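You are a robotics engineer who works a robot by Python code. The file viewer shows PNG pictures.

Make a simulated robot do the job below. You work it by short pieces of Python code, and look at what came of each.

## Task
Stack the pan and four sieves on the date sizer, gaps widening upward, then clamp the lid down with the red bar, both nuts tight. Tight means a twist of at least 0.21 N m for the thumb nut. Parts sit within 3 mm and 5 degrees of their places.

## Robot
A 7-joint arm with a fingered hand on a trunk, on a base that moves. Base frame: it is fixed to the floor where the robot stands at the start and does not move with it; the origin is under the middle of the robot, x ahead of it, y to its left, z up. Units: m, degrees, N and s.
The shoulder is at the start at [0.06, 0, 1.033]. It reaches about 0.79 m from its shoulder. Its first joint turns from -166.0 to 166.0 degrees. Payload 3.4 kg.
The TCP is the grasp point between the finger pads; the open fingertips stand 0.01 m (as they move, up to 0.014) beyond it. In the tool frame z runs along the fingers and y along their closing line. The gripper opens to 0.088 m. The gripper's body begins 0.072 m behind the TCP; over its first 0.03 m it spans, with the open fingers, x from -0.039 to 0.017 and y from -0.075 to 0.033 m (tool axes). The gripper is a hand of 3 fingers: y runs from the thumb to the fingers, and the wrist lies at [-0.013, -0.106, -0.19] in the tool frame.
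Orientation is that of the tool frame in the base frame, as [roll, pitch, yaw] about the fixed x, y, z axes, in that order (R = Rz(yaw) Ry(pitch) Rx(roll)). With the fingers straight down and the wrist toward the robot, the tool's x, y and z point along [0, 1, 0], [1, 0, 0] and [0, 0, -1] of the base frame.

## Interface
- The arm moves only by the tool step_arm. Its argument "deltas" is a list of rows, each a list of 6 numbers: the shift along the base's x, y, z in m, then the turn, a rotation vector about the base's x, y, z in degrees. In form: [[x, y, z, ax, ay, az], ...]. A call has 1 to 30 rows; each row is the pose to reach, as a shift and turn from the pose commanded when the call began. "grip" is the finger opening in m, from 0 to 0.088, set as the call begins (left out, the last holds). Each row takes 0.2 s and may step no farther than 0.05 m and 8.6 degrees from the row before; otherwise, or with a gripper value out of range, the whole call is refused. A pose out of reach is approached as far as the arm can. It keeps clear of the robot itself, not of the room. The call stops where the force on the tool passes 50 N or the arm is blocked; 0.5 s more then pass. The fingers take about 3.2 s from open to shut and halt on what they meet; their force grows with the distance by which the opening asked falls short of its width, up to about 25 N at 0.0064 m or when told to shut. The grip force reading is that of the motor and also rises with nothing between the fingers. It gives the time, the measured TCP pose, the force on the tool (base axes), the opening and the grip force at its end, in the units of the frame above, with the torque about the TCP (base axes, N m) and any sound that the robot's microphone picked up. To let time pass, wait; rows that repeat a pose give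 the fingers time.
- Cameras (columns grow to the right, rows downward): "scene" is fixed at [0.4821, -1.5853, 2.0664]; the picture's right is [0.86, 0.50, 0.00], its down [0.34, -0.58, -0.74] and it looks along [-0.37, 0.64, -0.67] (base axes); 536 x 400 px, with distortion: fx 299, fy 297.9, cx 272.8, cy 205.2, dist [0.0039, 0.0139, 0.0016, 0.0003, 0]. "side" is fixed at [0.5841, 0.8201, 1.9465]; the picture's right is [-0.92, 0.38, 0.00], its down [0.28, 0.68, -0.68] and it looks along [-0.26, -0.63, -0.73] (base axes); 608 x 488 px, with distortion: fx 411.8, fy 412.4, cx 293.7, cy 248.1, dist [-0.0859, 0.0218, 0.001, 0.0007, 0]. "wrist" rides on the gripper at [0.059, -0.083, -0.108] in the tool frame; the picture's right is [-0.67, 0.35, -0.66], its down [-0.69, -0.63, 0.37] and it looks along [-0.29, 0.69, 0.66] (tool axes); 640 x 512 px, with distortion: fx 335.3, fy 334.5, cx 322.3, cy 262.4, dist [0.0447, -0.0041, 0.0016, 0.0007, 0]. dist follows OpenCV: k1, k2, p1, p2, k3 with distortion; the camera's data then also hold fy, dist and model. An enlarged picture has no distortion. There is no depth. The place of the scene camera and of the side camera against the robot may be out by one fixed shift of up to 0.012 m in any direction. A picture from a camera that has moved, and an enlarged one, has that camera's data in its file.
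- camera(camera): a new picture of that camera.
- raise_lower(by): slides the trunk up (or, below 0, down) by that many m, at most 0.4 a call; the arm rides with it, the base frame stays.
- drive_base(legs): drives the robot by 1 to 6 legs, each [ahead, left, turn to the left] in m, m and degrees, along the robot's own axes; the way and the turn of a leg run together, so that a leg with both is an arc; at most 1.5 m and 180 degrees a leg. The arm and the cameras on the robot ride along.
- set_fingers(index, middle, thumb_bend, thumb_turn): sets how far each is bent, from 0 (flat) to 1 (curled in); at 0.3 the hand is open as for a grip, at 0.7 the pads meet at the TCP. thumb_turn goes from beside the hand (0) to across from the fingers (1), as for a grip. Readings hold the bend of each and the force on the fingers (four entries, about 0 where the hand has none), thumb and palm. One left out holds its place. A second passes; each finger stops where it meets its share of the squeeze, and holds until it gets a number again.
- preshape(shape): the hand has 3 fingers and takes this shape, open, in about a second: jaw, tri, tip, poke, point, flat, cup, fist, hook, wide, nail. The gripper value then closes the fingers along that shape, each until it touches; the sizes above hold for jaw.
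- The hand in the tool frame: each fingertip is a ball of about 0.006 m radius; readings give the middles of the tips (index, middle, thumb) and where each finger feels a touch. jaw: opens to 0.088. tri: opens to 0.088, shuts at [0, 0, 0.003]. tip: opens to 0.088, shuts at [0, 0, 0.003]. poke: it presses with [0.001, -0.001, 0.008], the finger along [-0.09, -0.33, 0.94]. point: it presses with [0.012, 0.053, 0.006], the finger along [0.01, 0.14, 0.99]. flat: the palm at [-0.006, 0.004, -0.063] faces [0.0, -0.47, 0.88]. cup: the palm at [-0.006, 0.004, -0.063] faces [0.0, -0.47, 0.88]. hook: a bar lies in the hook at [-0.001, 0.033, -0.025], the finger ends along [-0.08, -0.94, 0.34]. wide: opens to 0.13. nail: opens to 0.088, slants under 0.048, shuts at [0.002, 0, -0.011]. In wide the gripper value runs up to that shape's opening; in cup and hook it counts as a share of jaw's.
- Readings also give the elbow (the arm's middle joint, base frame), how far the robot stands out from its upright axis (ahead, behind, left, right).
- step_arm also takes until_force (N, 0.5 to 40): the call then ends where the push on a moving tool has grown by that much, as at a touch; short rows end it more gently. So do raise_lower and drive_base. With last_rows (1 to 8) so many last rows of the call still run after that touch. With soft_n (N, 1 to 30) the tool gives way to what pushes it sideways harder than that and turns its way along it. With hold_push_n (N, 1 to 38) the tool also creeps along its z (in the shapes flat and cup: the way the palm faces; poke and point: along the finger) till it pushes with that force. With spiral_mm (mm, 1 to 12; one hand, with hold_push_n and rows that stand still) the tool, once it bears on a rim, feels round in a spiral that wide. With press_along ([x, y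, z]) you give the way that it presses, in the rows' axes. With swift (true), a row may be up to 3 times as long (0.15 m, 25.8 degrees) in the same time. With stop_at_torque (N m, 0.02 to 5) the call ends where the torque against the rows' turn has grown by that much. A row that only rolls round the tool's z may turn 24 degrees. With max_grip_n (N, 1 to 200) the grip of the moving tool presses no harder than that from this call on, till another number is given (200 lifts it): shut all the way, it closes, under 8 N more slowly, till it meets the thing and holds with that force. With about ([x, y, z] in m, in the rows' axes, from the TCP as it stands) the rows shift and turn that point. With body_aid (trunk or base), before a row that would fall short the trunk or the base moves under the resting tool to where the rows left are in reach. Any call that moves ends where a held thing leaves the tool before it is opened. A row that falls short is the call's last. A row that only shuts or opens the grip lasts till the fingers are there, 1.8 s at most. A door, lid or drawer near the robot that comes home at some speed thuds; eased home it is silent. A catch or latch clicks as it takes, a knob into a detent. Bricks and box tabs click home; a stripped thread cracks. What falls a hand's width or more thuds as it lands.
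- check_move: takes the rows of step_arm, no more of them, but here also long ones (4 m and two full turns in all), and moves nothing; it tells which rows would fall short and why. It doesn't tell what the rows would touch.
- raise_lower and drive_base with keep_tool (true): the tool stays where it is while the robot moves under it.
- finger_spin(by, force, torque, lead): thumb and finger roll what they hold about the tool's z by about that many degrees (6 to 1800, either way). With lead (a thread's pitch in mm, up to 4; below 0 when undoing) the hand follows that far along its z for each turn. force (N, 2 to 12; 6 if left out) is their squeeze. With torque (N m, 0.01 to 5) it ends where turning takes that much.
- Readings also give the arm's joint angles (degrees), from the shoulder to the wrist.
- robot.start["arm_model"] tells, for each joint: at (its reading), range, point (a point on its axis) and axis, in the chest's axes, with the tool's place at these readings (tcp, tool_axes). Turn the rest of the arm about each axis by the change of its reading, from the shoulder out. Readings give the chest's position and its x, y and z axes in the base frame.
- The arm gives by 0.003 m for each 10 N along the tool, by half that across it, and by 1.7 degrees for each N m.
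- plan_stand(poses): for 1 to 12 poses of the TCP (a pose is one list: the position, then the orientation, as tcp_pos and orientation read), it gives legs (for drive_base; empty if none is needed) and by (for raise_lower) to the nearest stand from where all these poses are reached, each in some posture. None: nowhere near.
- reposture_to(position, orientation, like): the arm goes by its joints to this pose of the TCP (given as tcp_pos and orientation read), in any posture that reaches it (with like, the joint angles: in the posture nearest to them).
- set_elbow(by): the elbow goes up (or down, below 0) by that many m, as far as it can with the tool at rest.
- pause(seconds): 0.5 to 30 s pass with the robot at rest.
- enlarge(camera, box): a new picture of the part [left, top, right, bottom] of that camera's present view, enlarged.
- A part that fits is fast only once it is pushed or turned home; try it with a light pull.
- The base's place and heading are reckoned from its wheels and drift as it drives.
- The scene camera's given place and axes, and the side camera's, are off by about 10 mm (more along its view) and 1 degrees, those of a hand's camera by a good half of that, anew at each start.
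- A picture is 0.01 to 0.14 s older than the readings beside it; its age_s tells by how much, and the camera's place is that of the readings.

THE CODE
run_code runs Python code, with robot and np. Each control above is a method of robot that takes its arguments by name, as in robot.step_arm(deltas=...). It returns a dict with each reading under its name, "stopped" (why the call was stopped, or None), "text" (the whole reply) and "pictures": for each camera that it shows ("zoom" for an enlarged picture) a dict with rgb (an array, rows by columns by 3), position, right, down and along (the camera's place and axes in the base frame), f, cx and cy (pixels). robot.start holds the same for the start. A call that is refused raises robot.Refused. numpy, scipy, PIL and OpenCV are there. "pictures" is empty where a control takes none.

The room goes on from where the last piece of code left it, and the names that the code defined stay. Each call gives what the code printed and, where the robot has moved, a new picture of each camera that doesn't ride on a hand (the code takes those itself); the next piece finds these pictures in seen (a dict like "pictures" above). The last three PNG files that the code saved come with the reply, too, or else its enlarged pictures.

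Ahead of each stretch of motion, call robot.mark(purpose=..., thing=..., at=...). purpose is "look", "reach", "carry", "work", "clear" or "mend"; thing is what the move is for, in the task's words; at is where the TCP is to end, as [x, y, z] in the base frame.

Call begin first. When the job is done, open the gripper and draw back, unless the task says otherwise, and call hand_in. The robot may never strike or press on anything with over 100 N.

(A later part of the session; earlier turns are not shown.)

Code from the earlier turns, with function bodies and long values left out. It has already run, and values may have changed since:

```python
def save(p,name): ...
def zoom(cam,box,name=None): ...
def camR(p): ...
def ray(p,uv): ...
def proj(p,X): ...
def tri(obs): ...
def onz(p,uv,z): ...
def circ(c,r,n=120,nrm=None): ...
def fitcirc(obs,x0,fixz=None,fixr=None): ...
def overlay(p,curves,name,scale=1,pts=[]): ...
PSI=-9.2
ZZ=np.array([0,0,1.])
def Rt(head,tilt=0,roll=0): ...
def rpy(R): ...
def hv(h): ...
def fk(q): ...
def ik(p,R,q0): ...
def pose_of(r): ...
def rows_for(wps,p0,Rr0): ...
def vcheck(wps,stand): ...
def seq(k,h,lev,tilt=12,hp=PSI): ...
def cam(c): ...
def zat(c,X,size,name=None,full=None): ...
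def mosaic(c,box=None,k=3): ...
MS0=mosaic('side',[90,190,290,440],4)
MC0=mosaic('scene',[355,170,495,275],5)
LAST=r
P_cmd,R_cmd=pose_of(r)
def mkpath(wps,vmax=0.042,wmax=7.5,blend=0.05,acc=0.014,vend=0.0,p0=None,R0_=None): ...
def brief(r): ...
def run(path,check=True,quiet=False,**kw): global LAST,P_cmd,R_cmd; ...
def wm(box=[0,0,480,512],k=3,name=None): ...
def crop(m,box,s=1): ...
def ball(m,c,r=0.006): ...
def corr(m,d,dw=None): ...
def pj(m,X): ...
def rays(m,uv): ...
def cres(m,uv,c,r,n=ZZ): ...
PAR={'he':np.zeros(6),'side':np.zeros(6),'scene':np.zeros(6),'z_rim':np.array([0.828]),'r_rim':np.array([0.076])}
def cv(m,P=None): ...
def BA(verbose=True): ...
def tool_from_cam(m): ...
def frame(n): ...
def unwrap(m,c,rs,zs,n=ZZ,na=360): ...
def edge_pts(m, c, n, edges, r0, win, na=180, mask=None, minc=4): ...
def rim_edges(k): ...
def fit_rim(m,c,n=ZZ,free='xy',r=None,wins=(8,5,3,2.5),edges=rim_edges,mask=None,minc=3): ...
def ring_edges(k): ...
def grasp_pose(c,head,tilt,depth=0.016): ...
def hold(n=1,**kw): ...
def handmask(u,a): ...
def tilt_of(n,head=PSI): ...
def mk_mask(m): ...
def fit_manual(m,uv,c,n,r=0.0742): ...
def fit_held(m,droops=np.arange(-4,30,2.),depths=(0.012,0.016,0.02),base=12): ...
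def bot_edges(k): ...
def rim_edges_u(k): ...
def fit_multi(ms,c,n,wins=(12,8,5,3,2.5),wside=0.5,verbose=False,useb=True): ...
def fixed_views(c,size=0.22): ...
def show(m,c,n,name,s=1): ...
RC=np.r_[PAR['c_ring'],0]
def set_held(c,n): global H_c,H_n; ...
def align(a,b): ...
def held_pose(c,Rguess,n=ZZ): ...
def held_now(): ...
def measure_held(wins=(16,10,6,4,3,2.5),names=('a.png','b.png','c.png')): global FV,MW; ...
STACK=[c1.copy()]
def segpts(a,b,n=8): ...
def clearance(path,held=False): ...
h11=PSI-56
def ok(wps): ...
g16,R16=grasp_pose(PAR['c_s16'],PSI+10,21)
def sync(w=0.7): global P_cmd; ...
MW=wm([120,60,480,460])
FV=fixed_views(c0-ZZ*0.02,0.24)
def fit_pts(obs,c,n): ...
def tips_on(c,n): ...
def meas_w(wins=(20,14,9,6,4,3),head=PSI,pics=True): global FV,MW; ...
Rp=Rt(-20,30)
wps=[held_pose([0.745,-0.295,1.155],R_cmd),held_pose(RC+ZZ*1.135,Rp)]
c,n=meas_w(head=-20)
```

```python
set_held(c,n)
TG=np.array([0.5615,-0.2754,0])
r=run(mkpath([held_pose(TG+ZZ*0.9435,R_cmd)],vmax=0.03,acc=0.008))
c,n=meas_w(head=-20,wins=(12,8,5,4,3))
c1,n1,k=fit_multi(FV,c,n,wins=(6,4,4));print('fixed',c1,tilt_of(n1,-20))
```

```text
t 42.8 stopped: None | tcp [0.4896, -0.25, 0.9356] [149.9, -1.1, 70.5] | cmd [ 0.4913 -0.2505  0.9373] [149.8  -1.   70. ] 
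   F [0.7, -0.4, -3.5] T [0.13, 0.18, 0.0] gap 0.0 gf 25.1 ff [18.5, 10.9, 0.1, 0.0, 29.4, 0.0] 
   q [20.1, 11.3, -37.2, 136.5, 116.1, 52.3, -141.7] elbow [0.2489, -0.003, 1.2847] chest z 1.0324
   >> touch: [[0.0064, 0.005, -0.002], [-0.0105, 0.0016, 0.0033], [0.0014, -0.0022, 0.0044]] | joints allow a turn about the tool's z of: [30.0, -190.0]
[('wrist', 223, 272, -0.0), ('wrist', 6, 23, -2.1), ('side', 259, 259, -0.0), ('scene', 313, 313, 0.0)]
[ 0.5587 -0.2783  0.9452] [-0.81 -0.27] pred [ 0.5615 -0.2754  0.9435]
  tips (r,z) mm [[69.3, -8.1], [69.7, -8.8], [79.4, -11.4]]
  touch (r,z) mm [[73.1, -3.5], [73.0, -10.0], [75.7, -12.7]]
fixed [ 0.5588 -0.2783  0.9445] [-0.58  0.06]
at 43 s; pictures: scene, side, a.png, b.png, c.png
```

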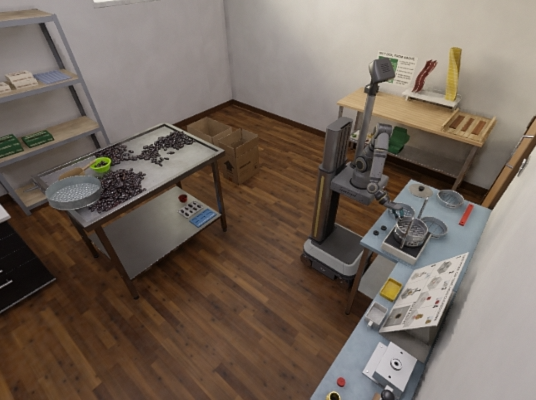

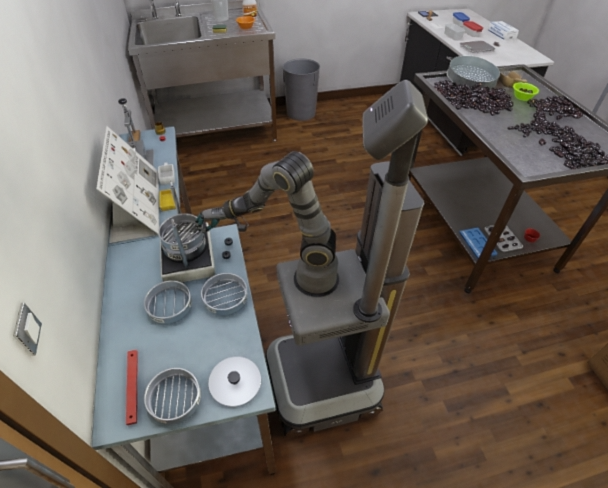

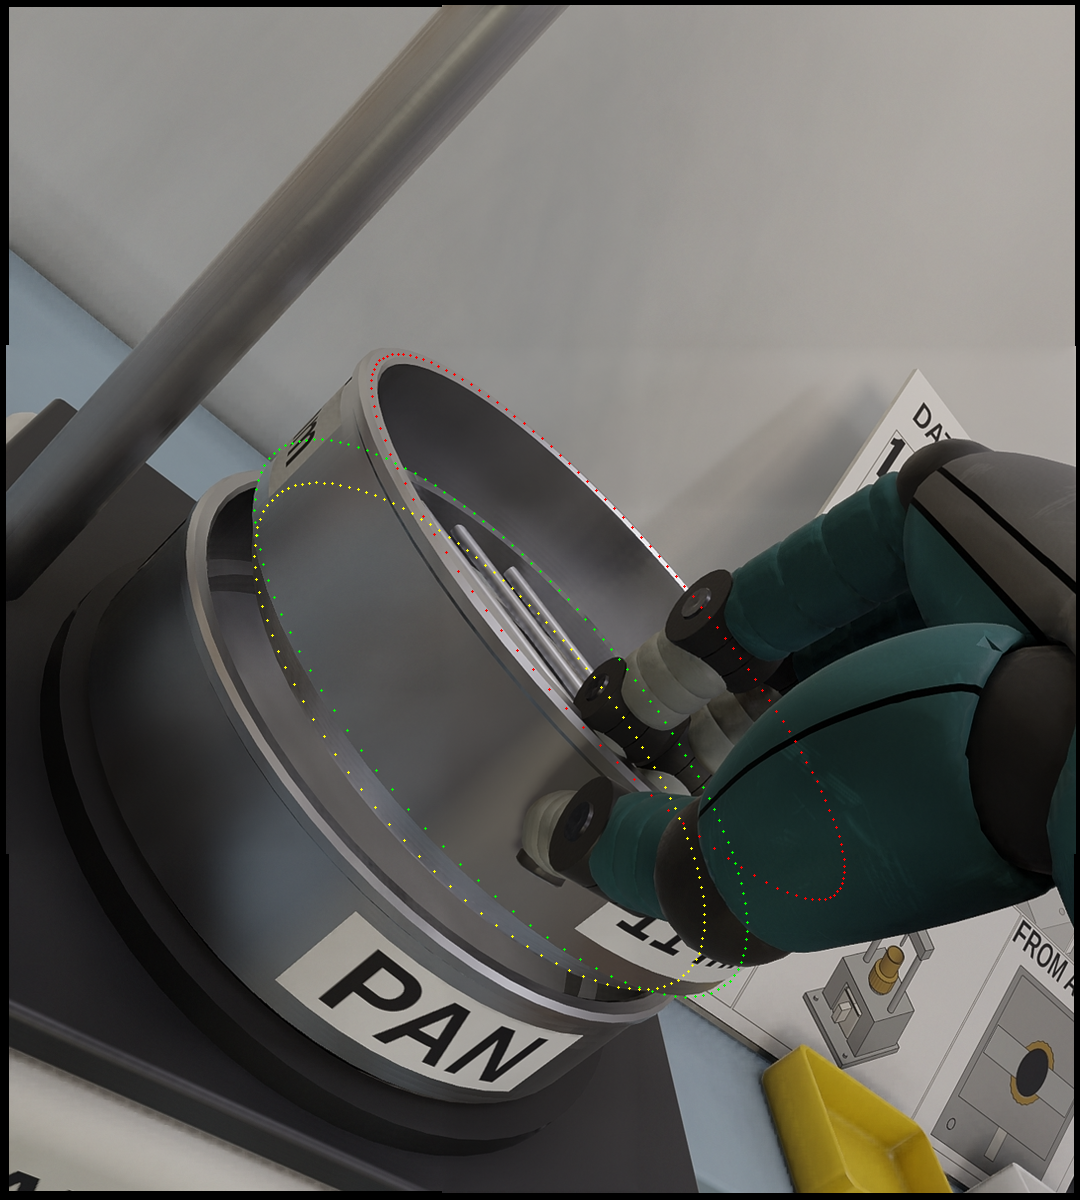

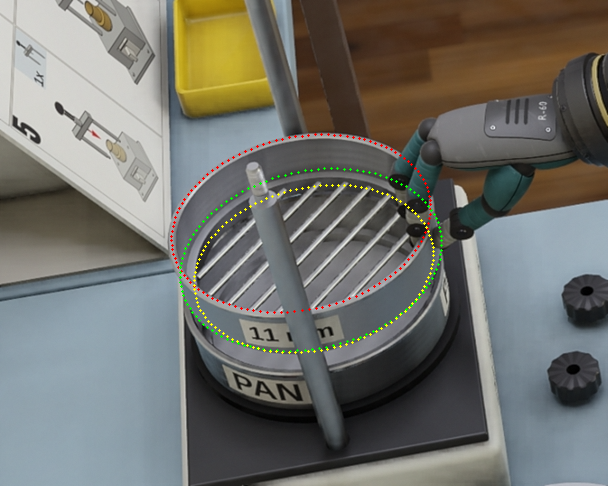

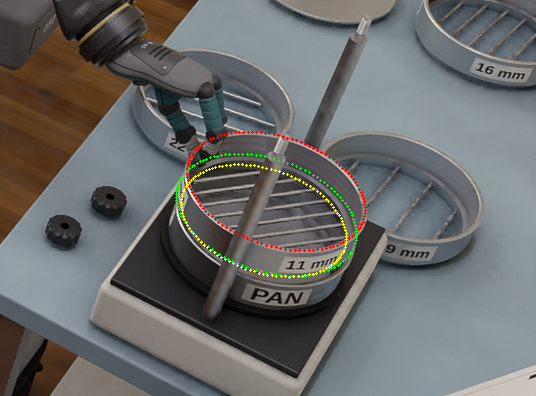

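```python
set_held(c1,n1)
def seat(zf,tg,force=4):
    r=run([held_pose(tg+ZZ*(zf+d),R_cmd) for d in (0.012,0.010,0.007,0.004,0.001,-0.001)],until_force=force,check=False)
    return meas_fixed(tg+ZZ*zf)
def meas_fixed(c0,n0=ZZ,head=PSI,wins=(12,8,5,4,4)):
    global FV
    FV=fixed_views(c0-ZZ*0.02,0.24);c,n,k=fit_multi(FV,c0,n0,wins=wins,verbose=True);print('rim',c,'tilt',tilt_of(n,head),'off ring mm',((c-RC)[:2]*1000).round(1))
    show(FV[0],c,n,'b.png');show(FV[1],c,n,'c.png');return c,n
c,n=seat(0.9302,TG)
MW=wm([120,60,480,460],name='a.png')
```

```text
t 44.3 stopped: stopped in row 5: the force on the tool changed by as much as was asked; the commanded pose now lies on the row's line, as far along as the tool got | tcp [0.493, -0.2454, 0.9305] [150.5, -1.0, 70.4] | cmd [ 0.493  -0.2454  0.9305] [150.5  -1.   70.4] 
   F [-0.3, -0.2, -1.5] T [0.06, 0.17, -0.01] gap 0.0 gf 24.9 ff [17.9, 10.6, 0.0, 0.1, 28.3, 0.0] 
   q [19.5, 11.9, -36.6, 136.9, 117.6, 51.8, -142.6] elbow [0.2535, -0.0037, 1.2824] chest z 1.0324
   >> touch: [[0.0058, 0.0057, -0.0005], [-0.0093, 0.0014, 0.0023], [0.0005, -0.0019, 0.0036]] | joints allow a turn about the tool's z of: [30.0, -200.0] | stopped in row 5: the force on the tool changed by as much as was asked; the commanded pose now lies on the row's line, as far along as the tool got
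[('side', 105, 105, -0.0), ('scene', 226, 226, -0.1)]
rim [ 0.5599 -0.2738  0.9304] tilt [0.84 0.36] off ring mm [-1.2  2.5]
at 44 s; pictures: scene, side, b.png, c.png, a.png
```

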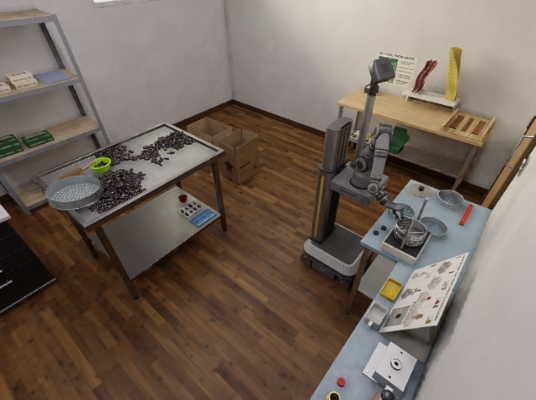

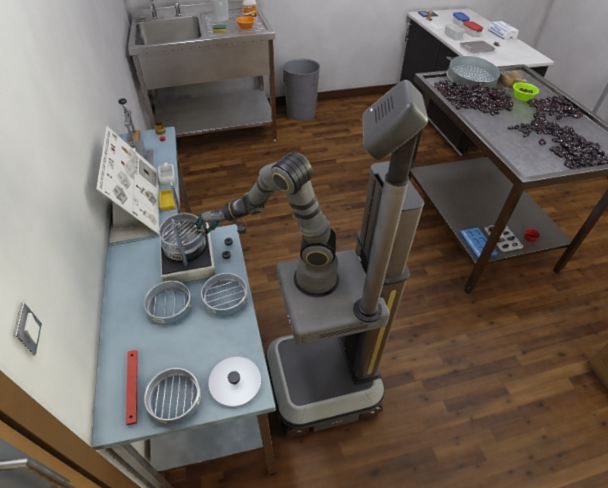

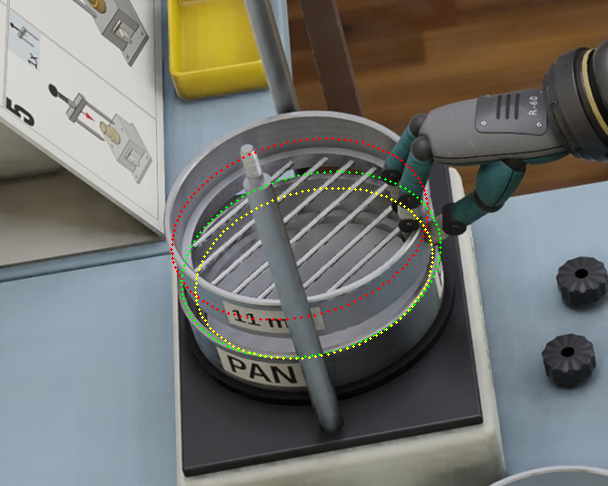

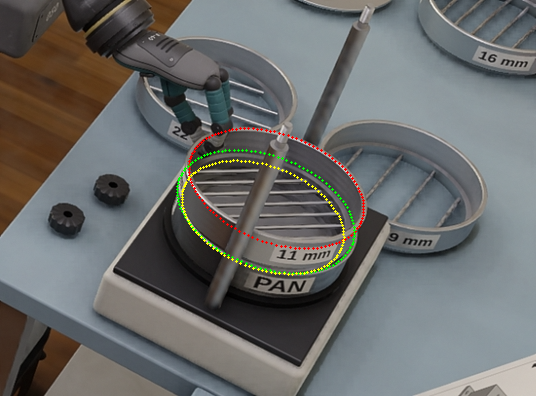

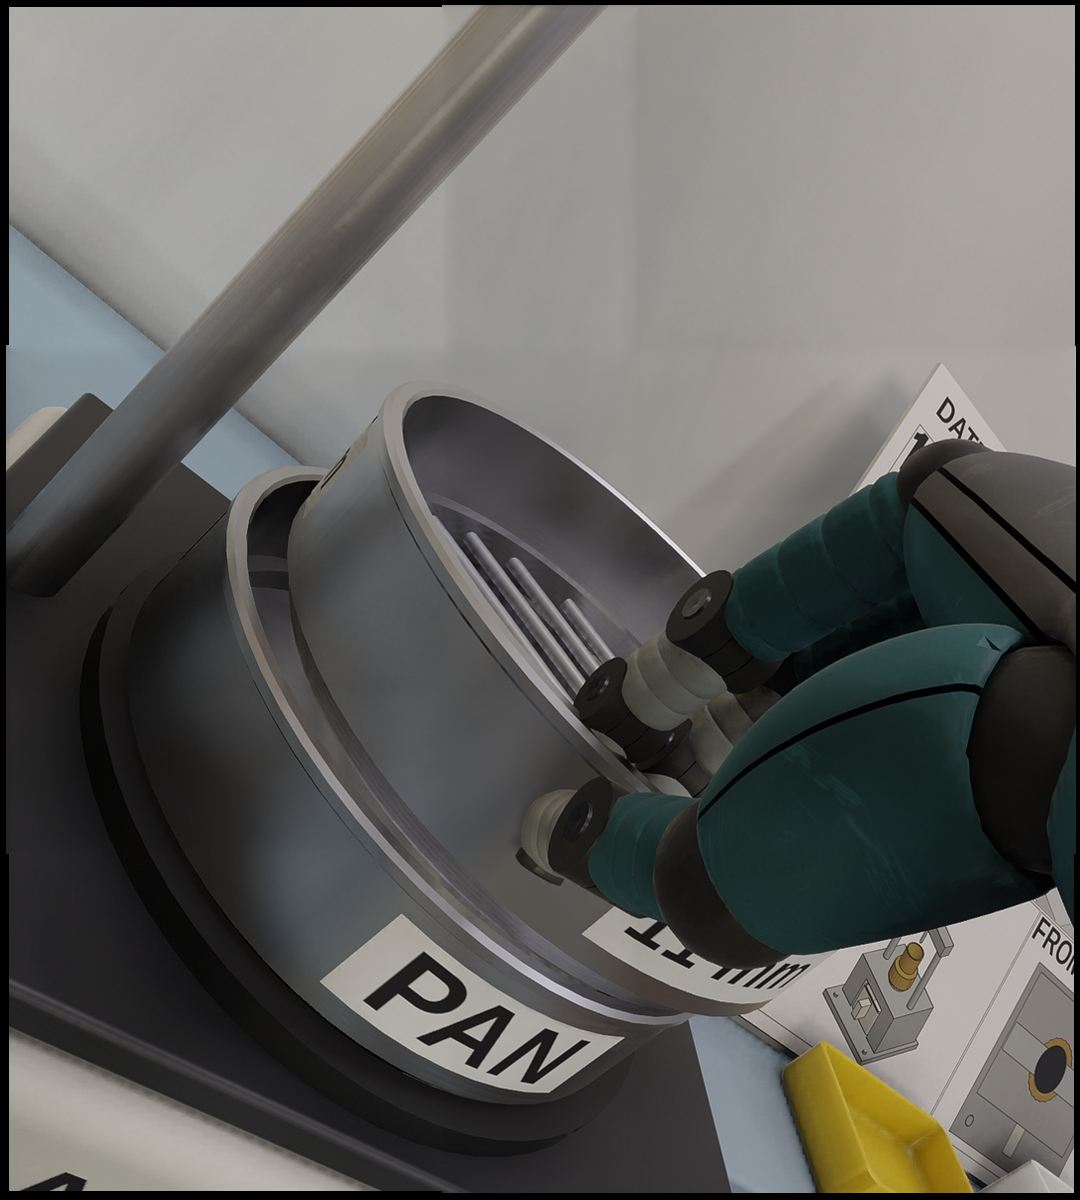

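```python
def fit_search(ms,c0,n0,head,offs=(-0.018,-0.012,-0.006,0,0.006,0.012,0.018),dzs=(0,),wins=(14,9,6,4,3)):
    fx=[m for m in ms if m['cam']!='wrist']
    res=[fit_multi(fx,c0+hv(head+90)*o+ZZ*dz,n0,wins=wins) for o in offs for dz in dzs]
    c,n,k=max(res,key=lambda x:x[2]);return c,n
def measure(head,pics=True,new=True,**kw):
    global MW,FV
    c0,n0=held_now()
    if new: MW=wm([120,60,480,460]);FV=fixed_views(c0-ZZ*0.02,0.24)
    c1,n1=fit_search(FV,c0,n0,head,**kw)
    c,n,k=fit_multi([MW]+FV,c1,n1,wins=(8,5,4,3),verbose=True)
    print('fixed',c1,tilt_of(n1,head),'all',c,tilt_of(n,head),'pred',c0,'yaw in hand',round(np.degrees(np.arcsin((R_cmd.T@(c-P_cmd))[0]/0.074)),1));tips_on(c,n)
    if pics:
        for m,nm in zip([MW]+FV,'abc'): show(m,c,n,nm+'.png')
    return (c+c1)/2,(n+n1)/np.linalg.norm(n+n1)
c,n=measure(-20,new=False);print(LAST['fingertips'])
cp,np_,uv,e=fit_rim(cv(MW),STACK[0],free='xy',wins=(8,5,3),mask=lambda u,a:not(70<a<200));print('pan',cp,len(uv))
```

```text
[('wrist', 241, 279, 0.1), ('wrist', 12, 25, -0.8), ('side', 258, 258, 0.1), ('scene', 319, 319, 0.0)]
fixed [ 0.558  -0.2814  0.9409] [-1.68  3.63] all [ 0.5577 -0.282   0.9413] [-1.6   3.54] pred [ 0.5608 -0.2728  0.9369] yaw in hand -9.8
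  tips (r,z) mm [[68.3, -9.2], [68.9, -10.8], [77.9, -12.5]]
  touch (r,z) mm [[70.7, -5.4], [70.9, -11.1], [74.3, -13.0]]
[[0.0041, 0.0059, 0.0037], [-0.0097, 0.0033, 0.0029], [0.0011, -0.0048, 0.0015]]
pan [ 0.5626 -0.2757  0.9002] 62
at 44 s; pictures: a.png, b.png, c.png
```

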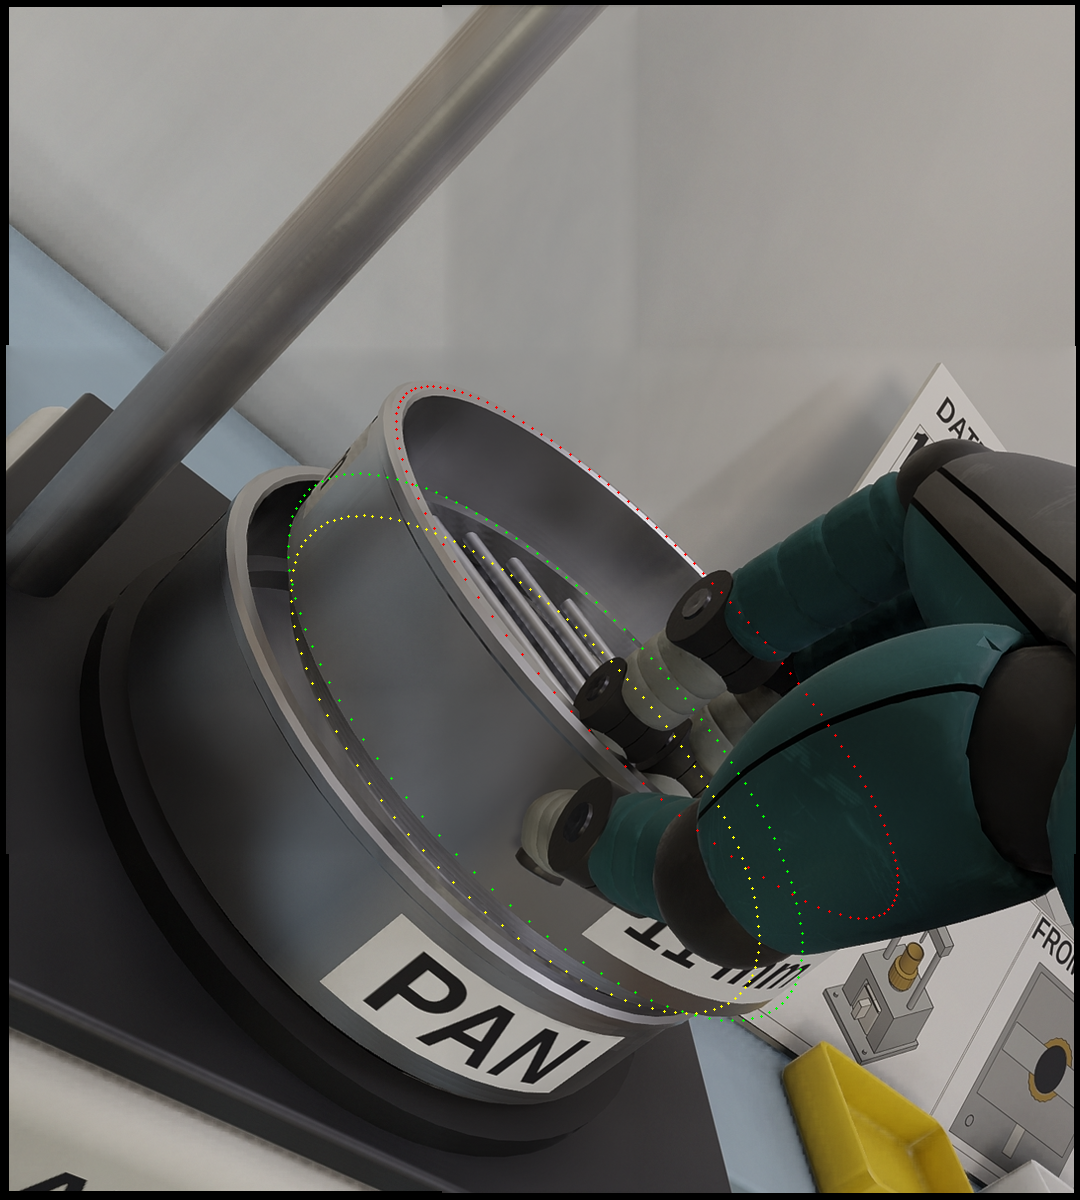

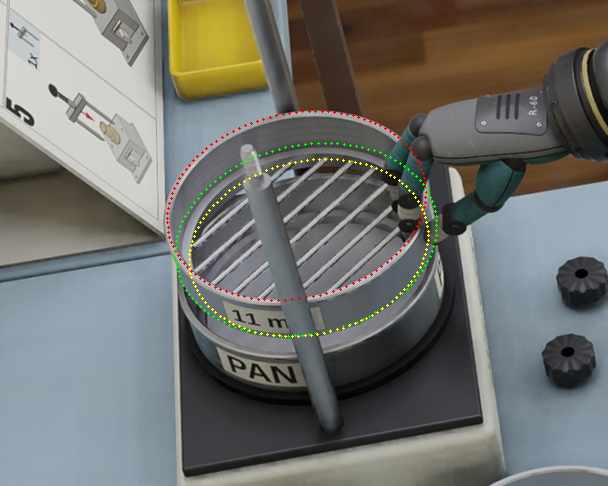

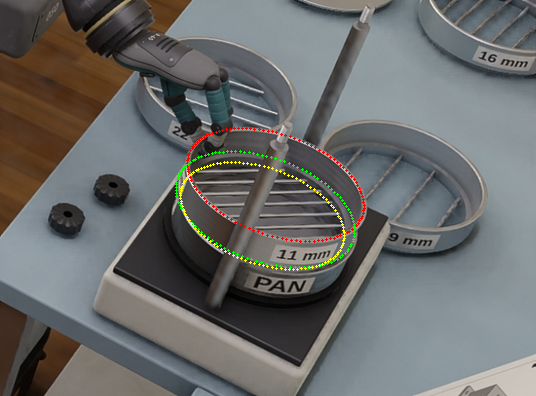

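```python
set_held(c,n)
robot.mark(purpose='mend',thing='11 mm sieve',at=list(map(float,held_pose(TG+ZZ*0.9302,R_cmd)[0])))
r=run([(P_cmd+ZZ*0.003,R_cmd),held_pose(TG+ZZ*0.943,R_cmd),held_pose(TG+ZZ*0.941,R_cmd)],check=False)
c,n=measure(-20);print(LAST['fingertips'])
```

```text
t 45.4 stopped: None | tcp [0.4972, -0.2381, 0.9325] [152.1, -4.6, 70.2] | cmd [ 0.4966 -0.2385  0.9333] [152.1  -4.6  70.3] 
   F [-0.2, -0.2, -2.2] T [0.11, 0.17, -0.02] gap 0.0 gf 25.5 ff [18.6, 9.8, 0.0, 0.0, 28.5, 0.0] 
   q [19.3, 10.9, -36.2, 136.2, 114.2, 50.0, -136.3] elbow [0.2496, -0.0009, 1.2818] chest z 1.0324
   >> touch: [[0.0055, 0.0046, -0.0014], [-0.0093, 0.0007, 0.0008], [0.0002, -0.0016, 0.003]] | joints allow a turn about the tool's z of: [30.0, -190.0]
[('wrist', 217, 250, -0.0), ('wrist', 8, 31, -1.4), ('side', 288, 288, 0.0), ('scene', 305, 305, -0.2)]
fixed [ 0.5606 -0.277   0.94  ] [-0.   -2.34] all [ 0.5607 -0.2762  0.9405] [-0.13 -2.38] pred [ 0.5615 -0.2754  0.941 ] yaw in hand -10.3
  tips (r,z) mm [[68.8, -8.9], [69.1, -10.0], [78.3, -12.1]]
  touch (r,z) mm [[72.5, -5.0], [72.4, -9.3], [74.7, -12.0]]
[[0.0041, 0.0059, 0.0037], [-0.0097, 0.0033, 0.0029], [0.0011, -0.0048, 0.0015]]
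at 45 s; pictures: scene, side, a.png, b.png, c.png
```

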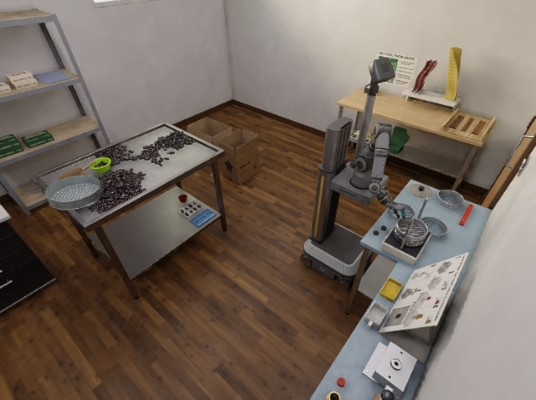

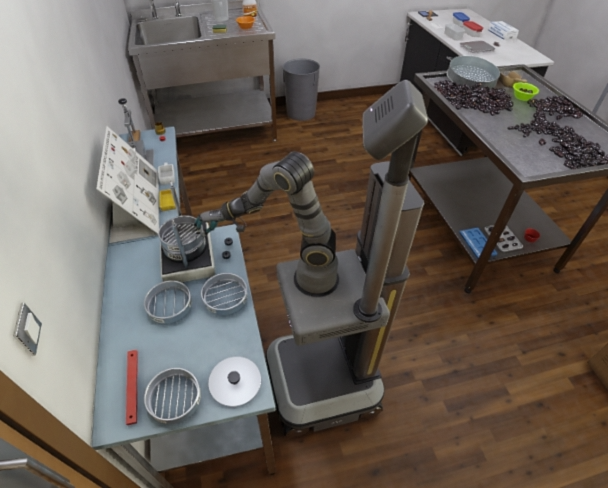

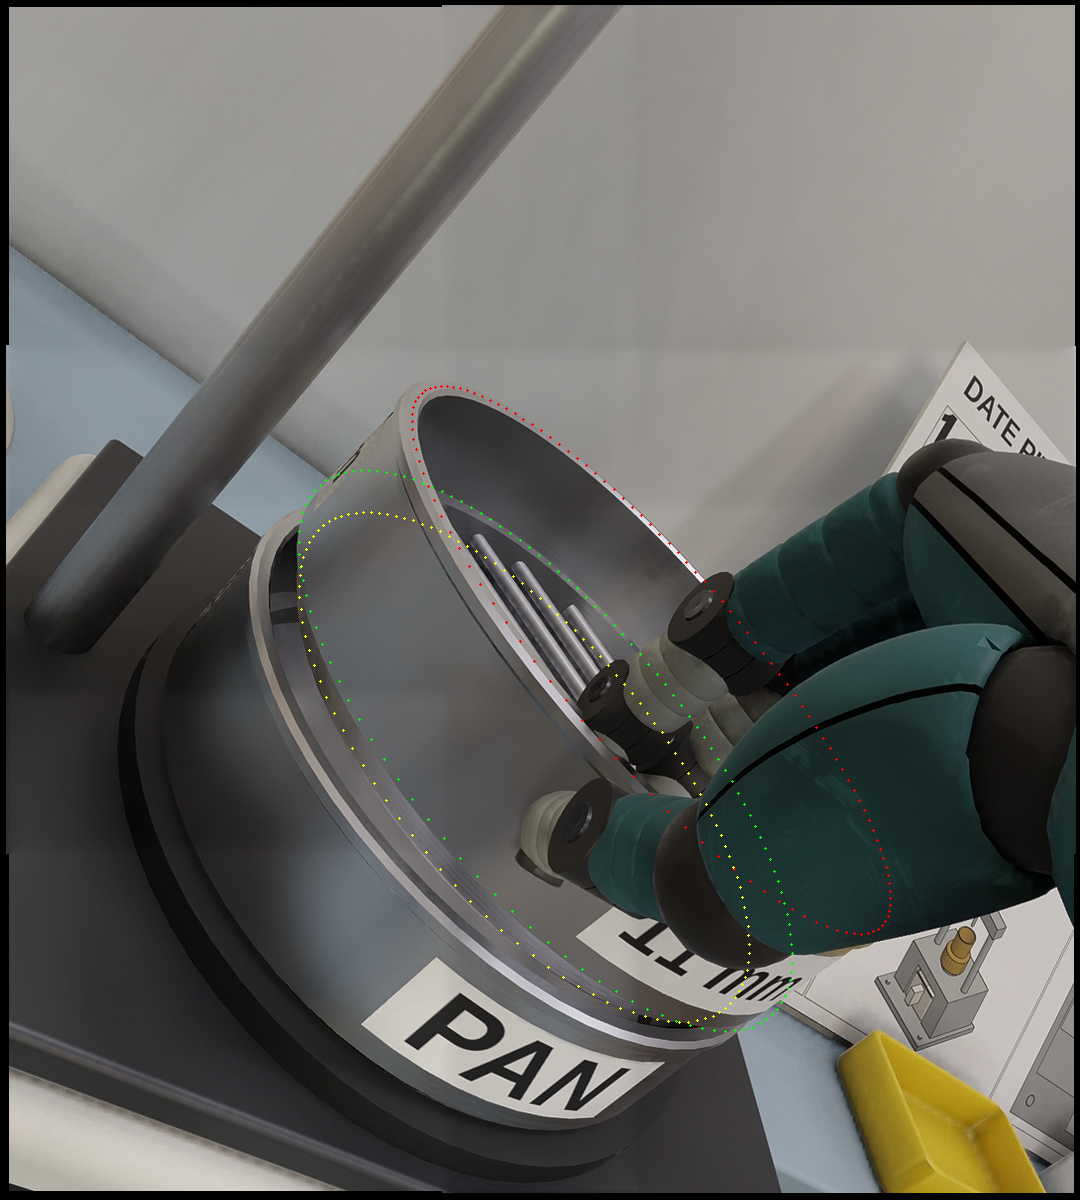

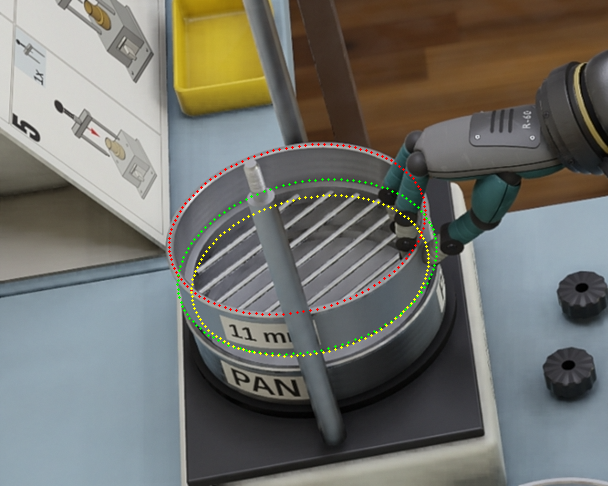

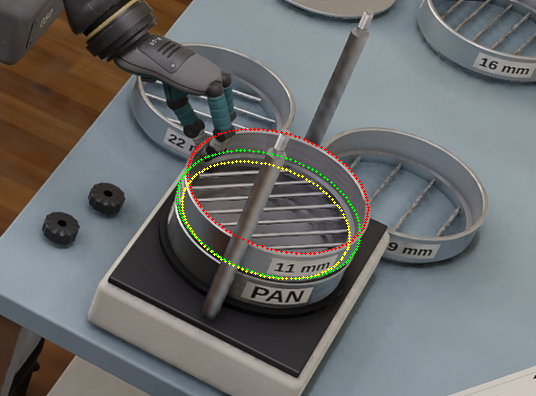

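```python
set_held(c,n)
robot.mark(purpose='carry',thing='11 mm sieve',at=list(map(float,held_pose(TG+ZZ*0.9302,R_cmd)[0])))
def lower_in(c,n,tg,zf,force=4,steps=4):
    f0=c-n*0.038;path=[]
    for i in range(1,steps+1):
        a=min(1,i/2);nn=n*(1-a)+ZZ*a;nn/=np.linalg.norm(nn)
        f=np.r_[tg[:2],f0[2]+(zf-0.039-f0[2])*i/steps];path.append(held_pose(f+nn*0.038,R_cmd,nn))
    return run(path,until_force=force,check=False)
r=lower_in(c,n,[0.5618,-0.2750],0.9302)
c,n=measure(-20)
```

```text
t 47.0 stopped: stopped in row 4: the force on the tool changed by as much as was asked; the commanded pose now lies on the row's line, as far along as the tool got | tcp [0.4979, -0.2376, 0.9242] [152.2, -2.3, 70.2] | cmd [ 0.4979 -0.2376  0.9242] [152.2  -2.3  70.2] 
   F [-0.1, -0.9, -1.6] T [0.09, 0.17, -0.03] gap 0.0 gf 25.4 ff [18.9, 9.6, 0.1, 0.1, 28.5, 0.1] 
   q [18.5, 11.9, -35.8, 137.0, 117.7, 49.7, -141.0] elbow [0.2541, -0.0043, 1.2812] chest z 1.0324
   >> touch: [[0.005, 0.0053, -0.0015], [-0.0087, 0.0016, 0.0018], [0.0, -0.0019, 0.0032]] | joints allow a turn about the tool's z of: [30.0, -200.0] | stopped in row 4: the force on the tool changed by as much as was asked; the commanded pose now lies on the row's line, as far along as the tool got
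[('wrist', 194, 234, 0.0), ('wrist', 29, 54, -1.0), ('side', 251, 251, -0.0), ('scene', 295, 295, -0.0)]
fixed [ 0.563  -0.2748  0.9324] [0.06 0.02] all [ 0.5629 -0.2747  0.9333] [-0.3  -0.44] pred [ 0.562  -0.2756  0.9317] yaw in hand -9.8
  tips (r,z) mm [[68.4, -8.4], [69.0, -9.3], [78.5, -11.9]]
  touch (r,z) mm [[71.4, -4.0], [71.1, -9.1], [74.5, -11.6]]
at 47 s; pictures: scene, side, a.png, b.png, c.png
```

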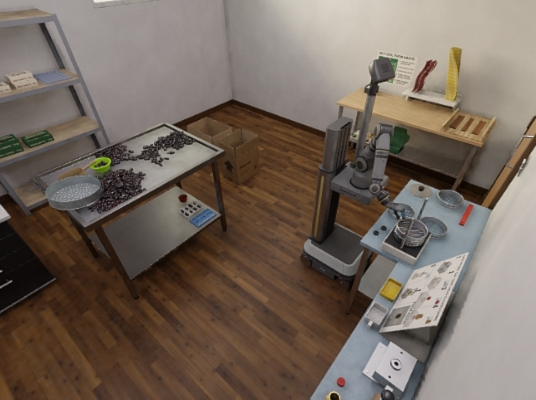

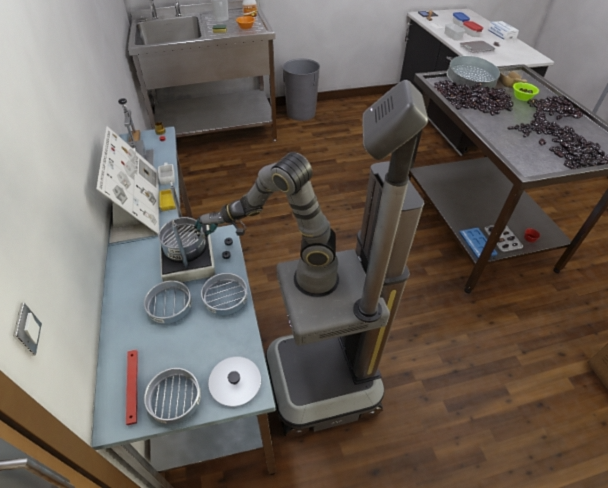

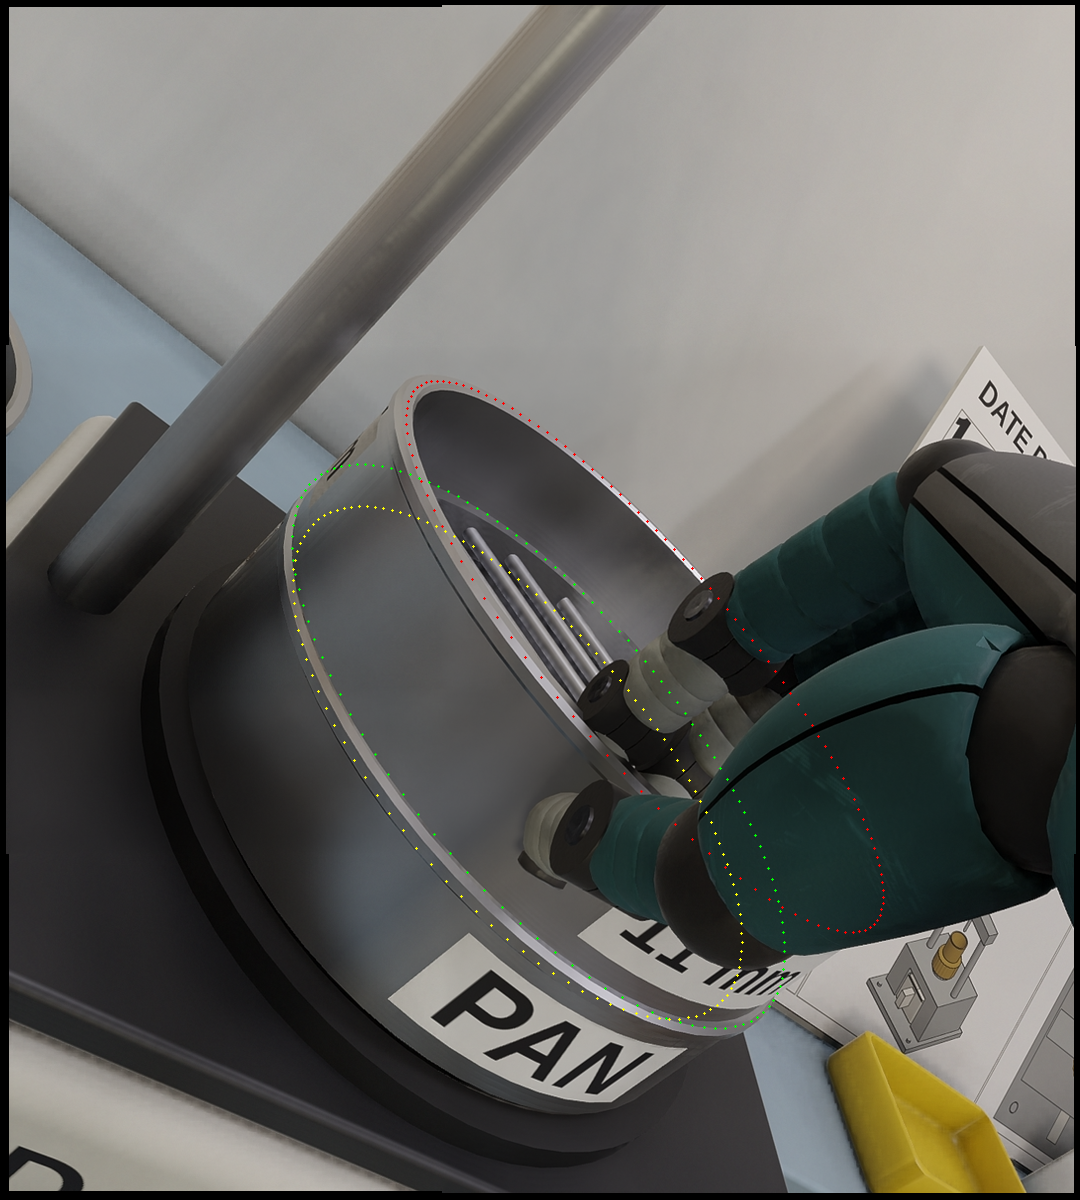

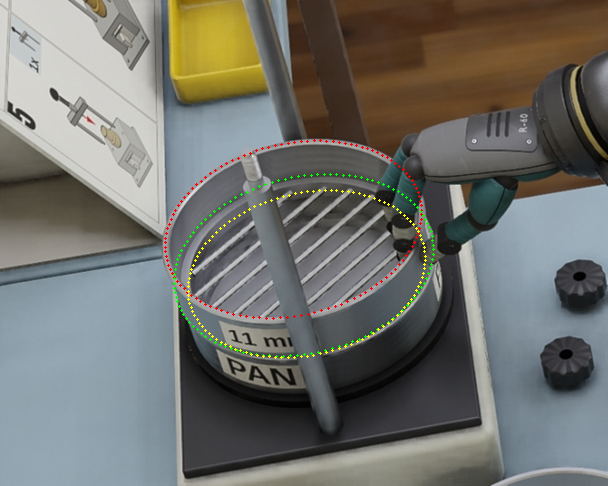

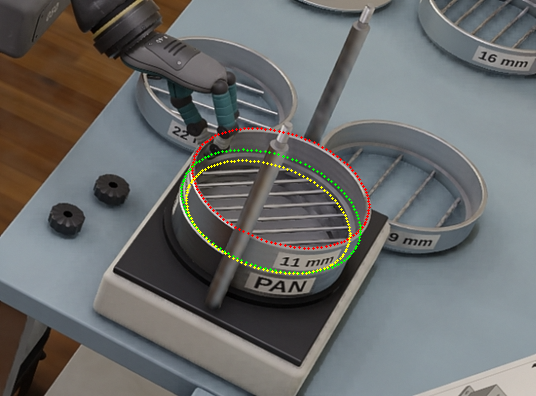

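```python
r=run([(P_cmd+np.array([-0.002,-0.001,0]),R_cmd)],check=False,quiet=True)
robot.mark(purpose='clear',thing='11 mm sieve',at=list(map(float,P_cmd+ZZ*0.05)))
r=hold(1,grip=0.024)
c,n=meas_fixed(TG+ZZ*0.9324);STACK.append(c.copy())
MW=wm([120,60,480,460],name='a.png')
```

```text
t 48.9 stopped: None | tcp [0.4953, -0.2385, 0.9245] [152.2, -2.2, 70.4] | cmd [ 0.4959 -0.2386  0.9242] [152.2  -2.3  70.2] 
   F [-1.0, 0.1, -0.5] T [0.01, -0.03, -0.02] gap 0.0255 gf 0.0 ff [0.0, 0.1, 0.1, 0.0, 0.0, 0.0] 
   q [18.9, 12.1, -36.0, 136.9, 117.2, 50.1, -140.8] elbow [0.2538, -0.0021, 1.2794] chest z 1.0324
   >> mean force: [-0.05, 0.0, -0.22] | joints allow a turn about the tool's z of: [30.0, -200.0]
[('side', 292, 292, -0.0), ('scene', 308, 308, -0.0)]
rim [ 0.5621 -0.2749  0.9323] tilt [0.12 0.03] off ring mm [1.  1.4]
at 49 s; pictures: scene, side, b.png, c.png, a.png
```

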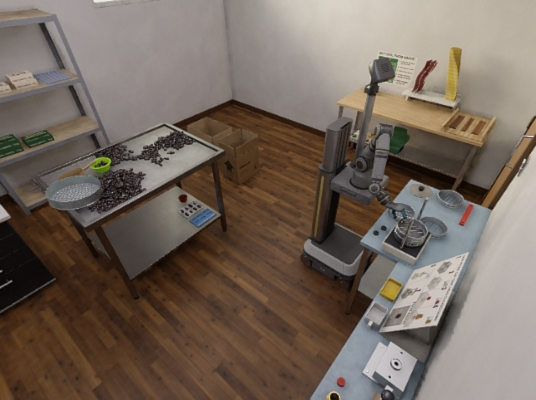

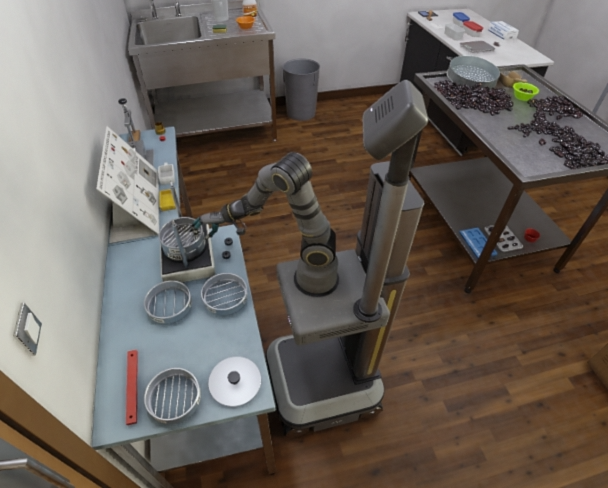

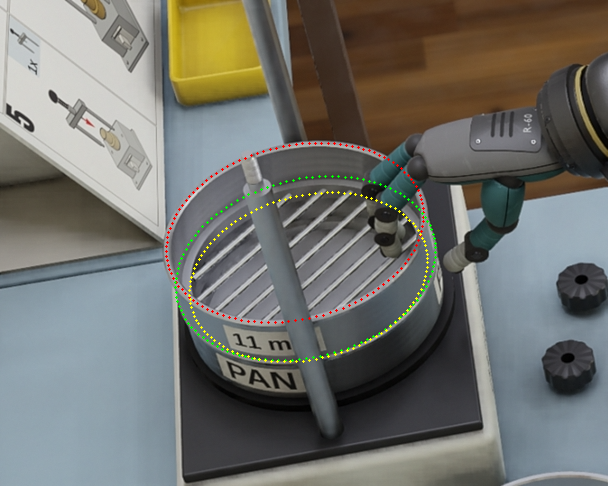

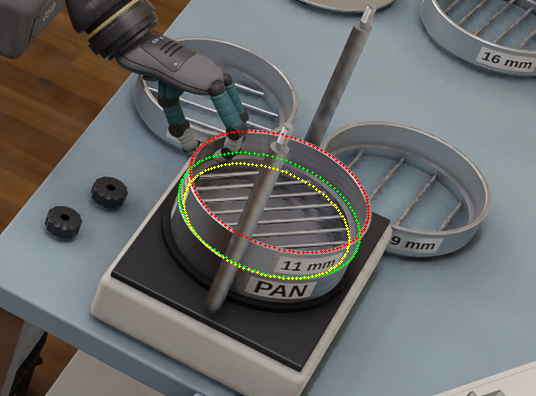

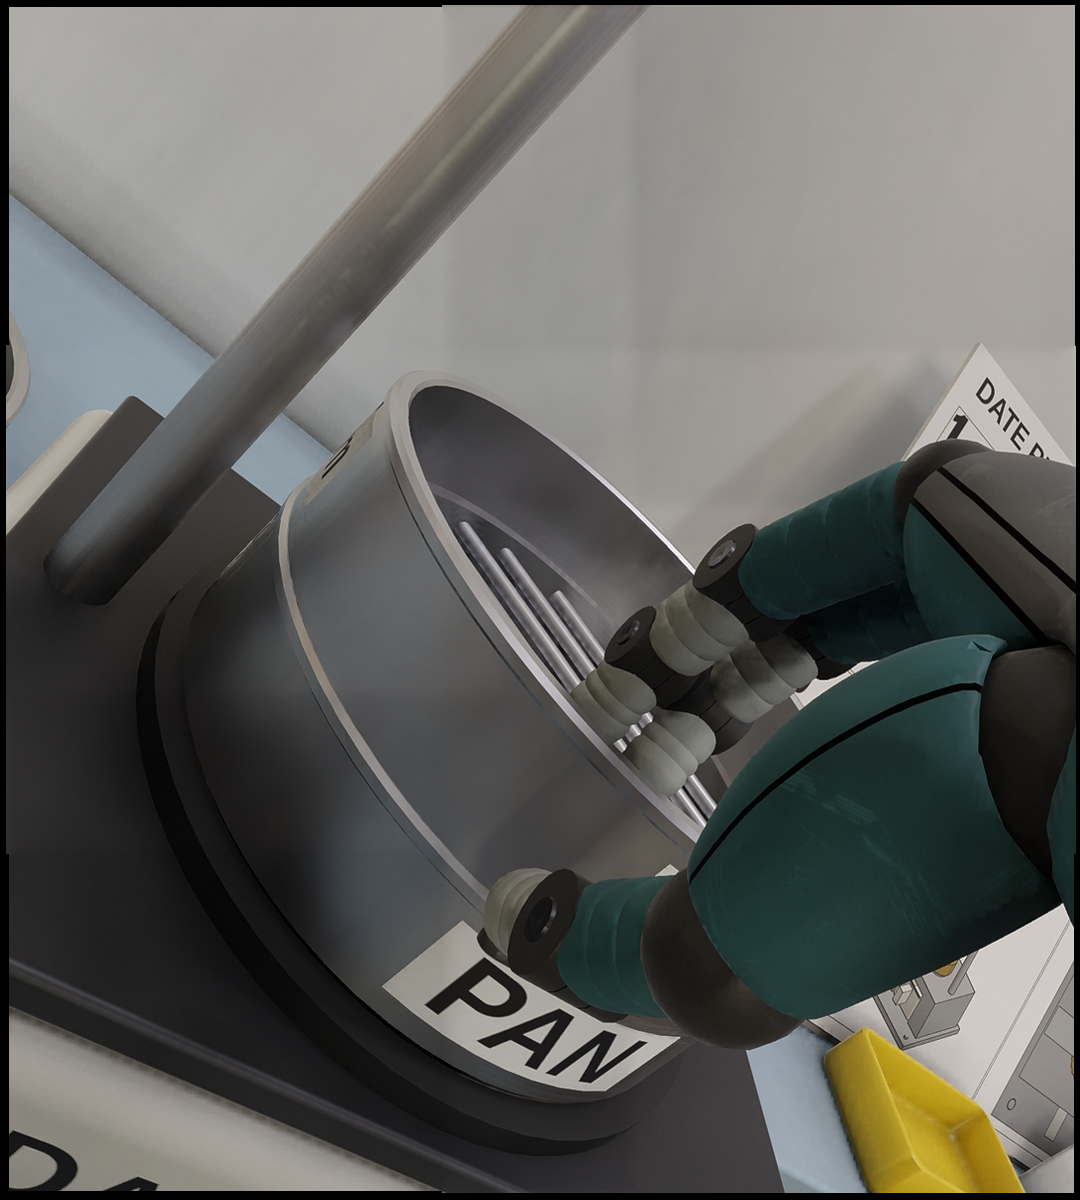

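```python
HW=0.0315
def trip(k,h,zf,hp=-15,tilt=15,via=None,via2=None):
    g,Rg=grasp_pose(PAR['c_'+k],h,tilt,0.019)
    via=via or [(np.array([0.49,-0.21,1.10]),Rt(-15,20)),(np.array([0.60,0.10,1.06]),Rt(h-5,tilt))]
    go=[(P_cmd+ZZ*0.035,R_cmd)]+via+[(g+ZZ*0.06,Rg),(g,Rg)]
    back=[(g+ZZ*0.06,Rt(h,28))]+(via2 or [(np.array([0.60,0.06,1.10]),Rt((h+hp)/2,28)),(np.array([0.53,-0.14,1.15]),Rt(hp,28))])+[(RC+ZZ*1.125-hv(hp)*0.074,Rt(hp,28)),(RC+ZZ*(zf-0.012)-hv(hp)*0.074,Rt(hp,28))]
    return go,back
for h in (0,10,20):
    go,back=trip('s16',h,0.9643)
    print(h,clearance(mkpath(go,blend=[0.015,0.08,0.1,0.03]))[:,0].min().round(3),ok(go+back))
```

```text
0 0.03 every row is in reach
10 0.031 every row is in reach
20 0.031 every row is in reach
at 49 s; pictures: scene, side
```

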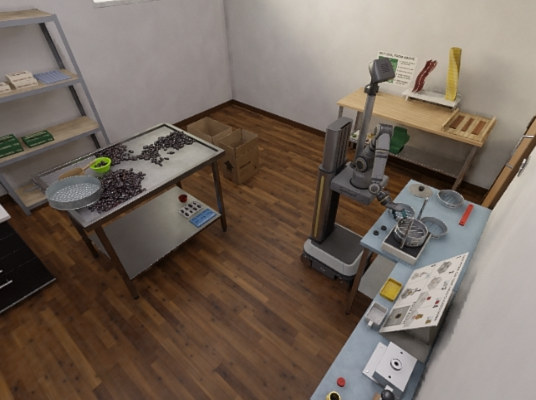

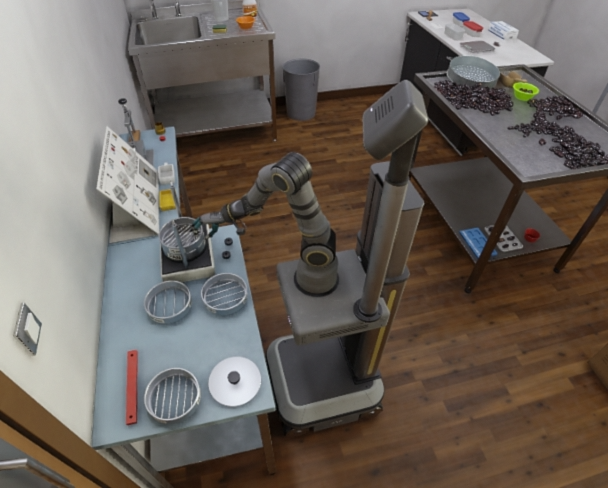

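```python
print(tri([(cv(MS0),(573,748)),(cv(MC0),(331.5,87))]))
h16=20;go,back=trip('s16',h16,0.9643)
robot.mark(purpose='reach',thing='16 mm sieve',at=list(map(float,go[-1][0])))
r=run(mkpath(go[:-1],blend=[0.015,0.08,0.1]))
M7=wm(name='a.png');M7['id']=7
c,n,k=fit_multi([M7],np.r_[PAR['c_s16'],0.838],ZZ,verbose=True);print(c,tilt_of(n),PAR['c_s16'],tool_from_cam(M7)[0])
print(ok(go[-1:]+back))
```

```text
(array([0.5434, 0.2554, 0.8333]), [0.0005, 0.0005])
t 53.7 stopped: None | tcp [0.648, 0.2163, 0.8811] [164.9, 0.3, 110.0] | cmd [0.649  0.2166 0.8821] [165.   0. 110.] 
   F [-0.8, 0.0, 0.1] T [0.02, 0.01, 0.03] gap 0.0255 gf 0.1 ff [0.0, 0.1, 0.0, 0.0, 0.0, 0.0] 
   q [-44.0, 21.0, -18.9, 123.5, 158.7, 17.0, -156.1] elbow [0.2999, 0.1153, 1.2669] chest z 1.0331
   >> joints allow a turn about the tool's z of: [0.0, -200.0]
[('wrist', 190, 272, 0.0), ('wrist', 25, 55, -0.3)]
[0.7161 0.2376 0.8424] [ 0.59 -0.28] [0.7195 0.2401] [0.6495 0.2157 0.8817]
every row is in reach
at 54 s; pictures: scene, side, a.png
```

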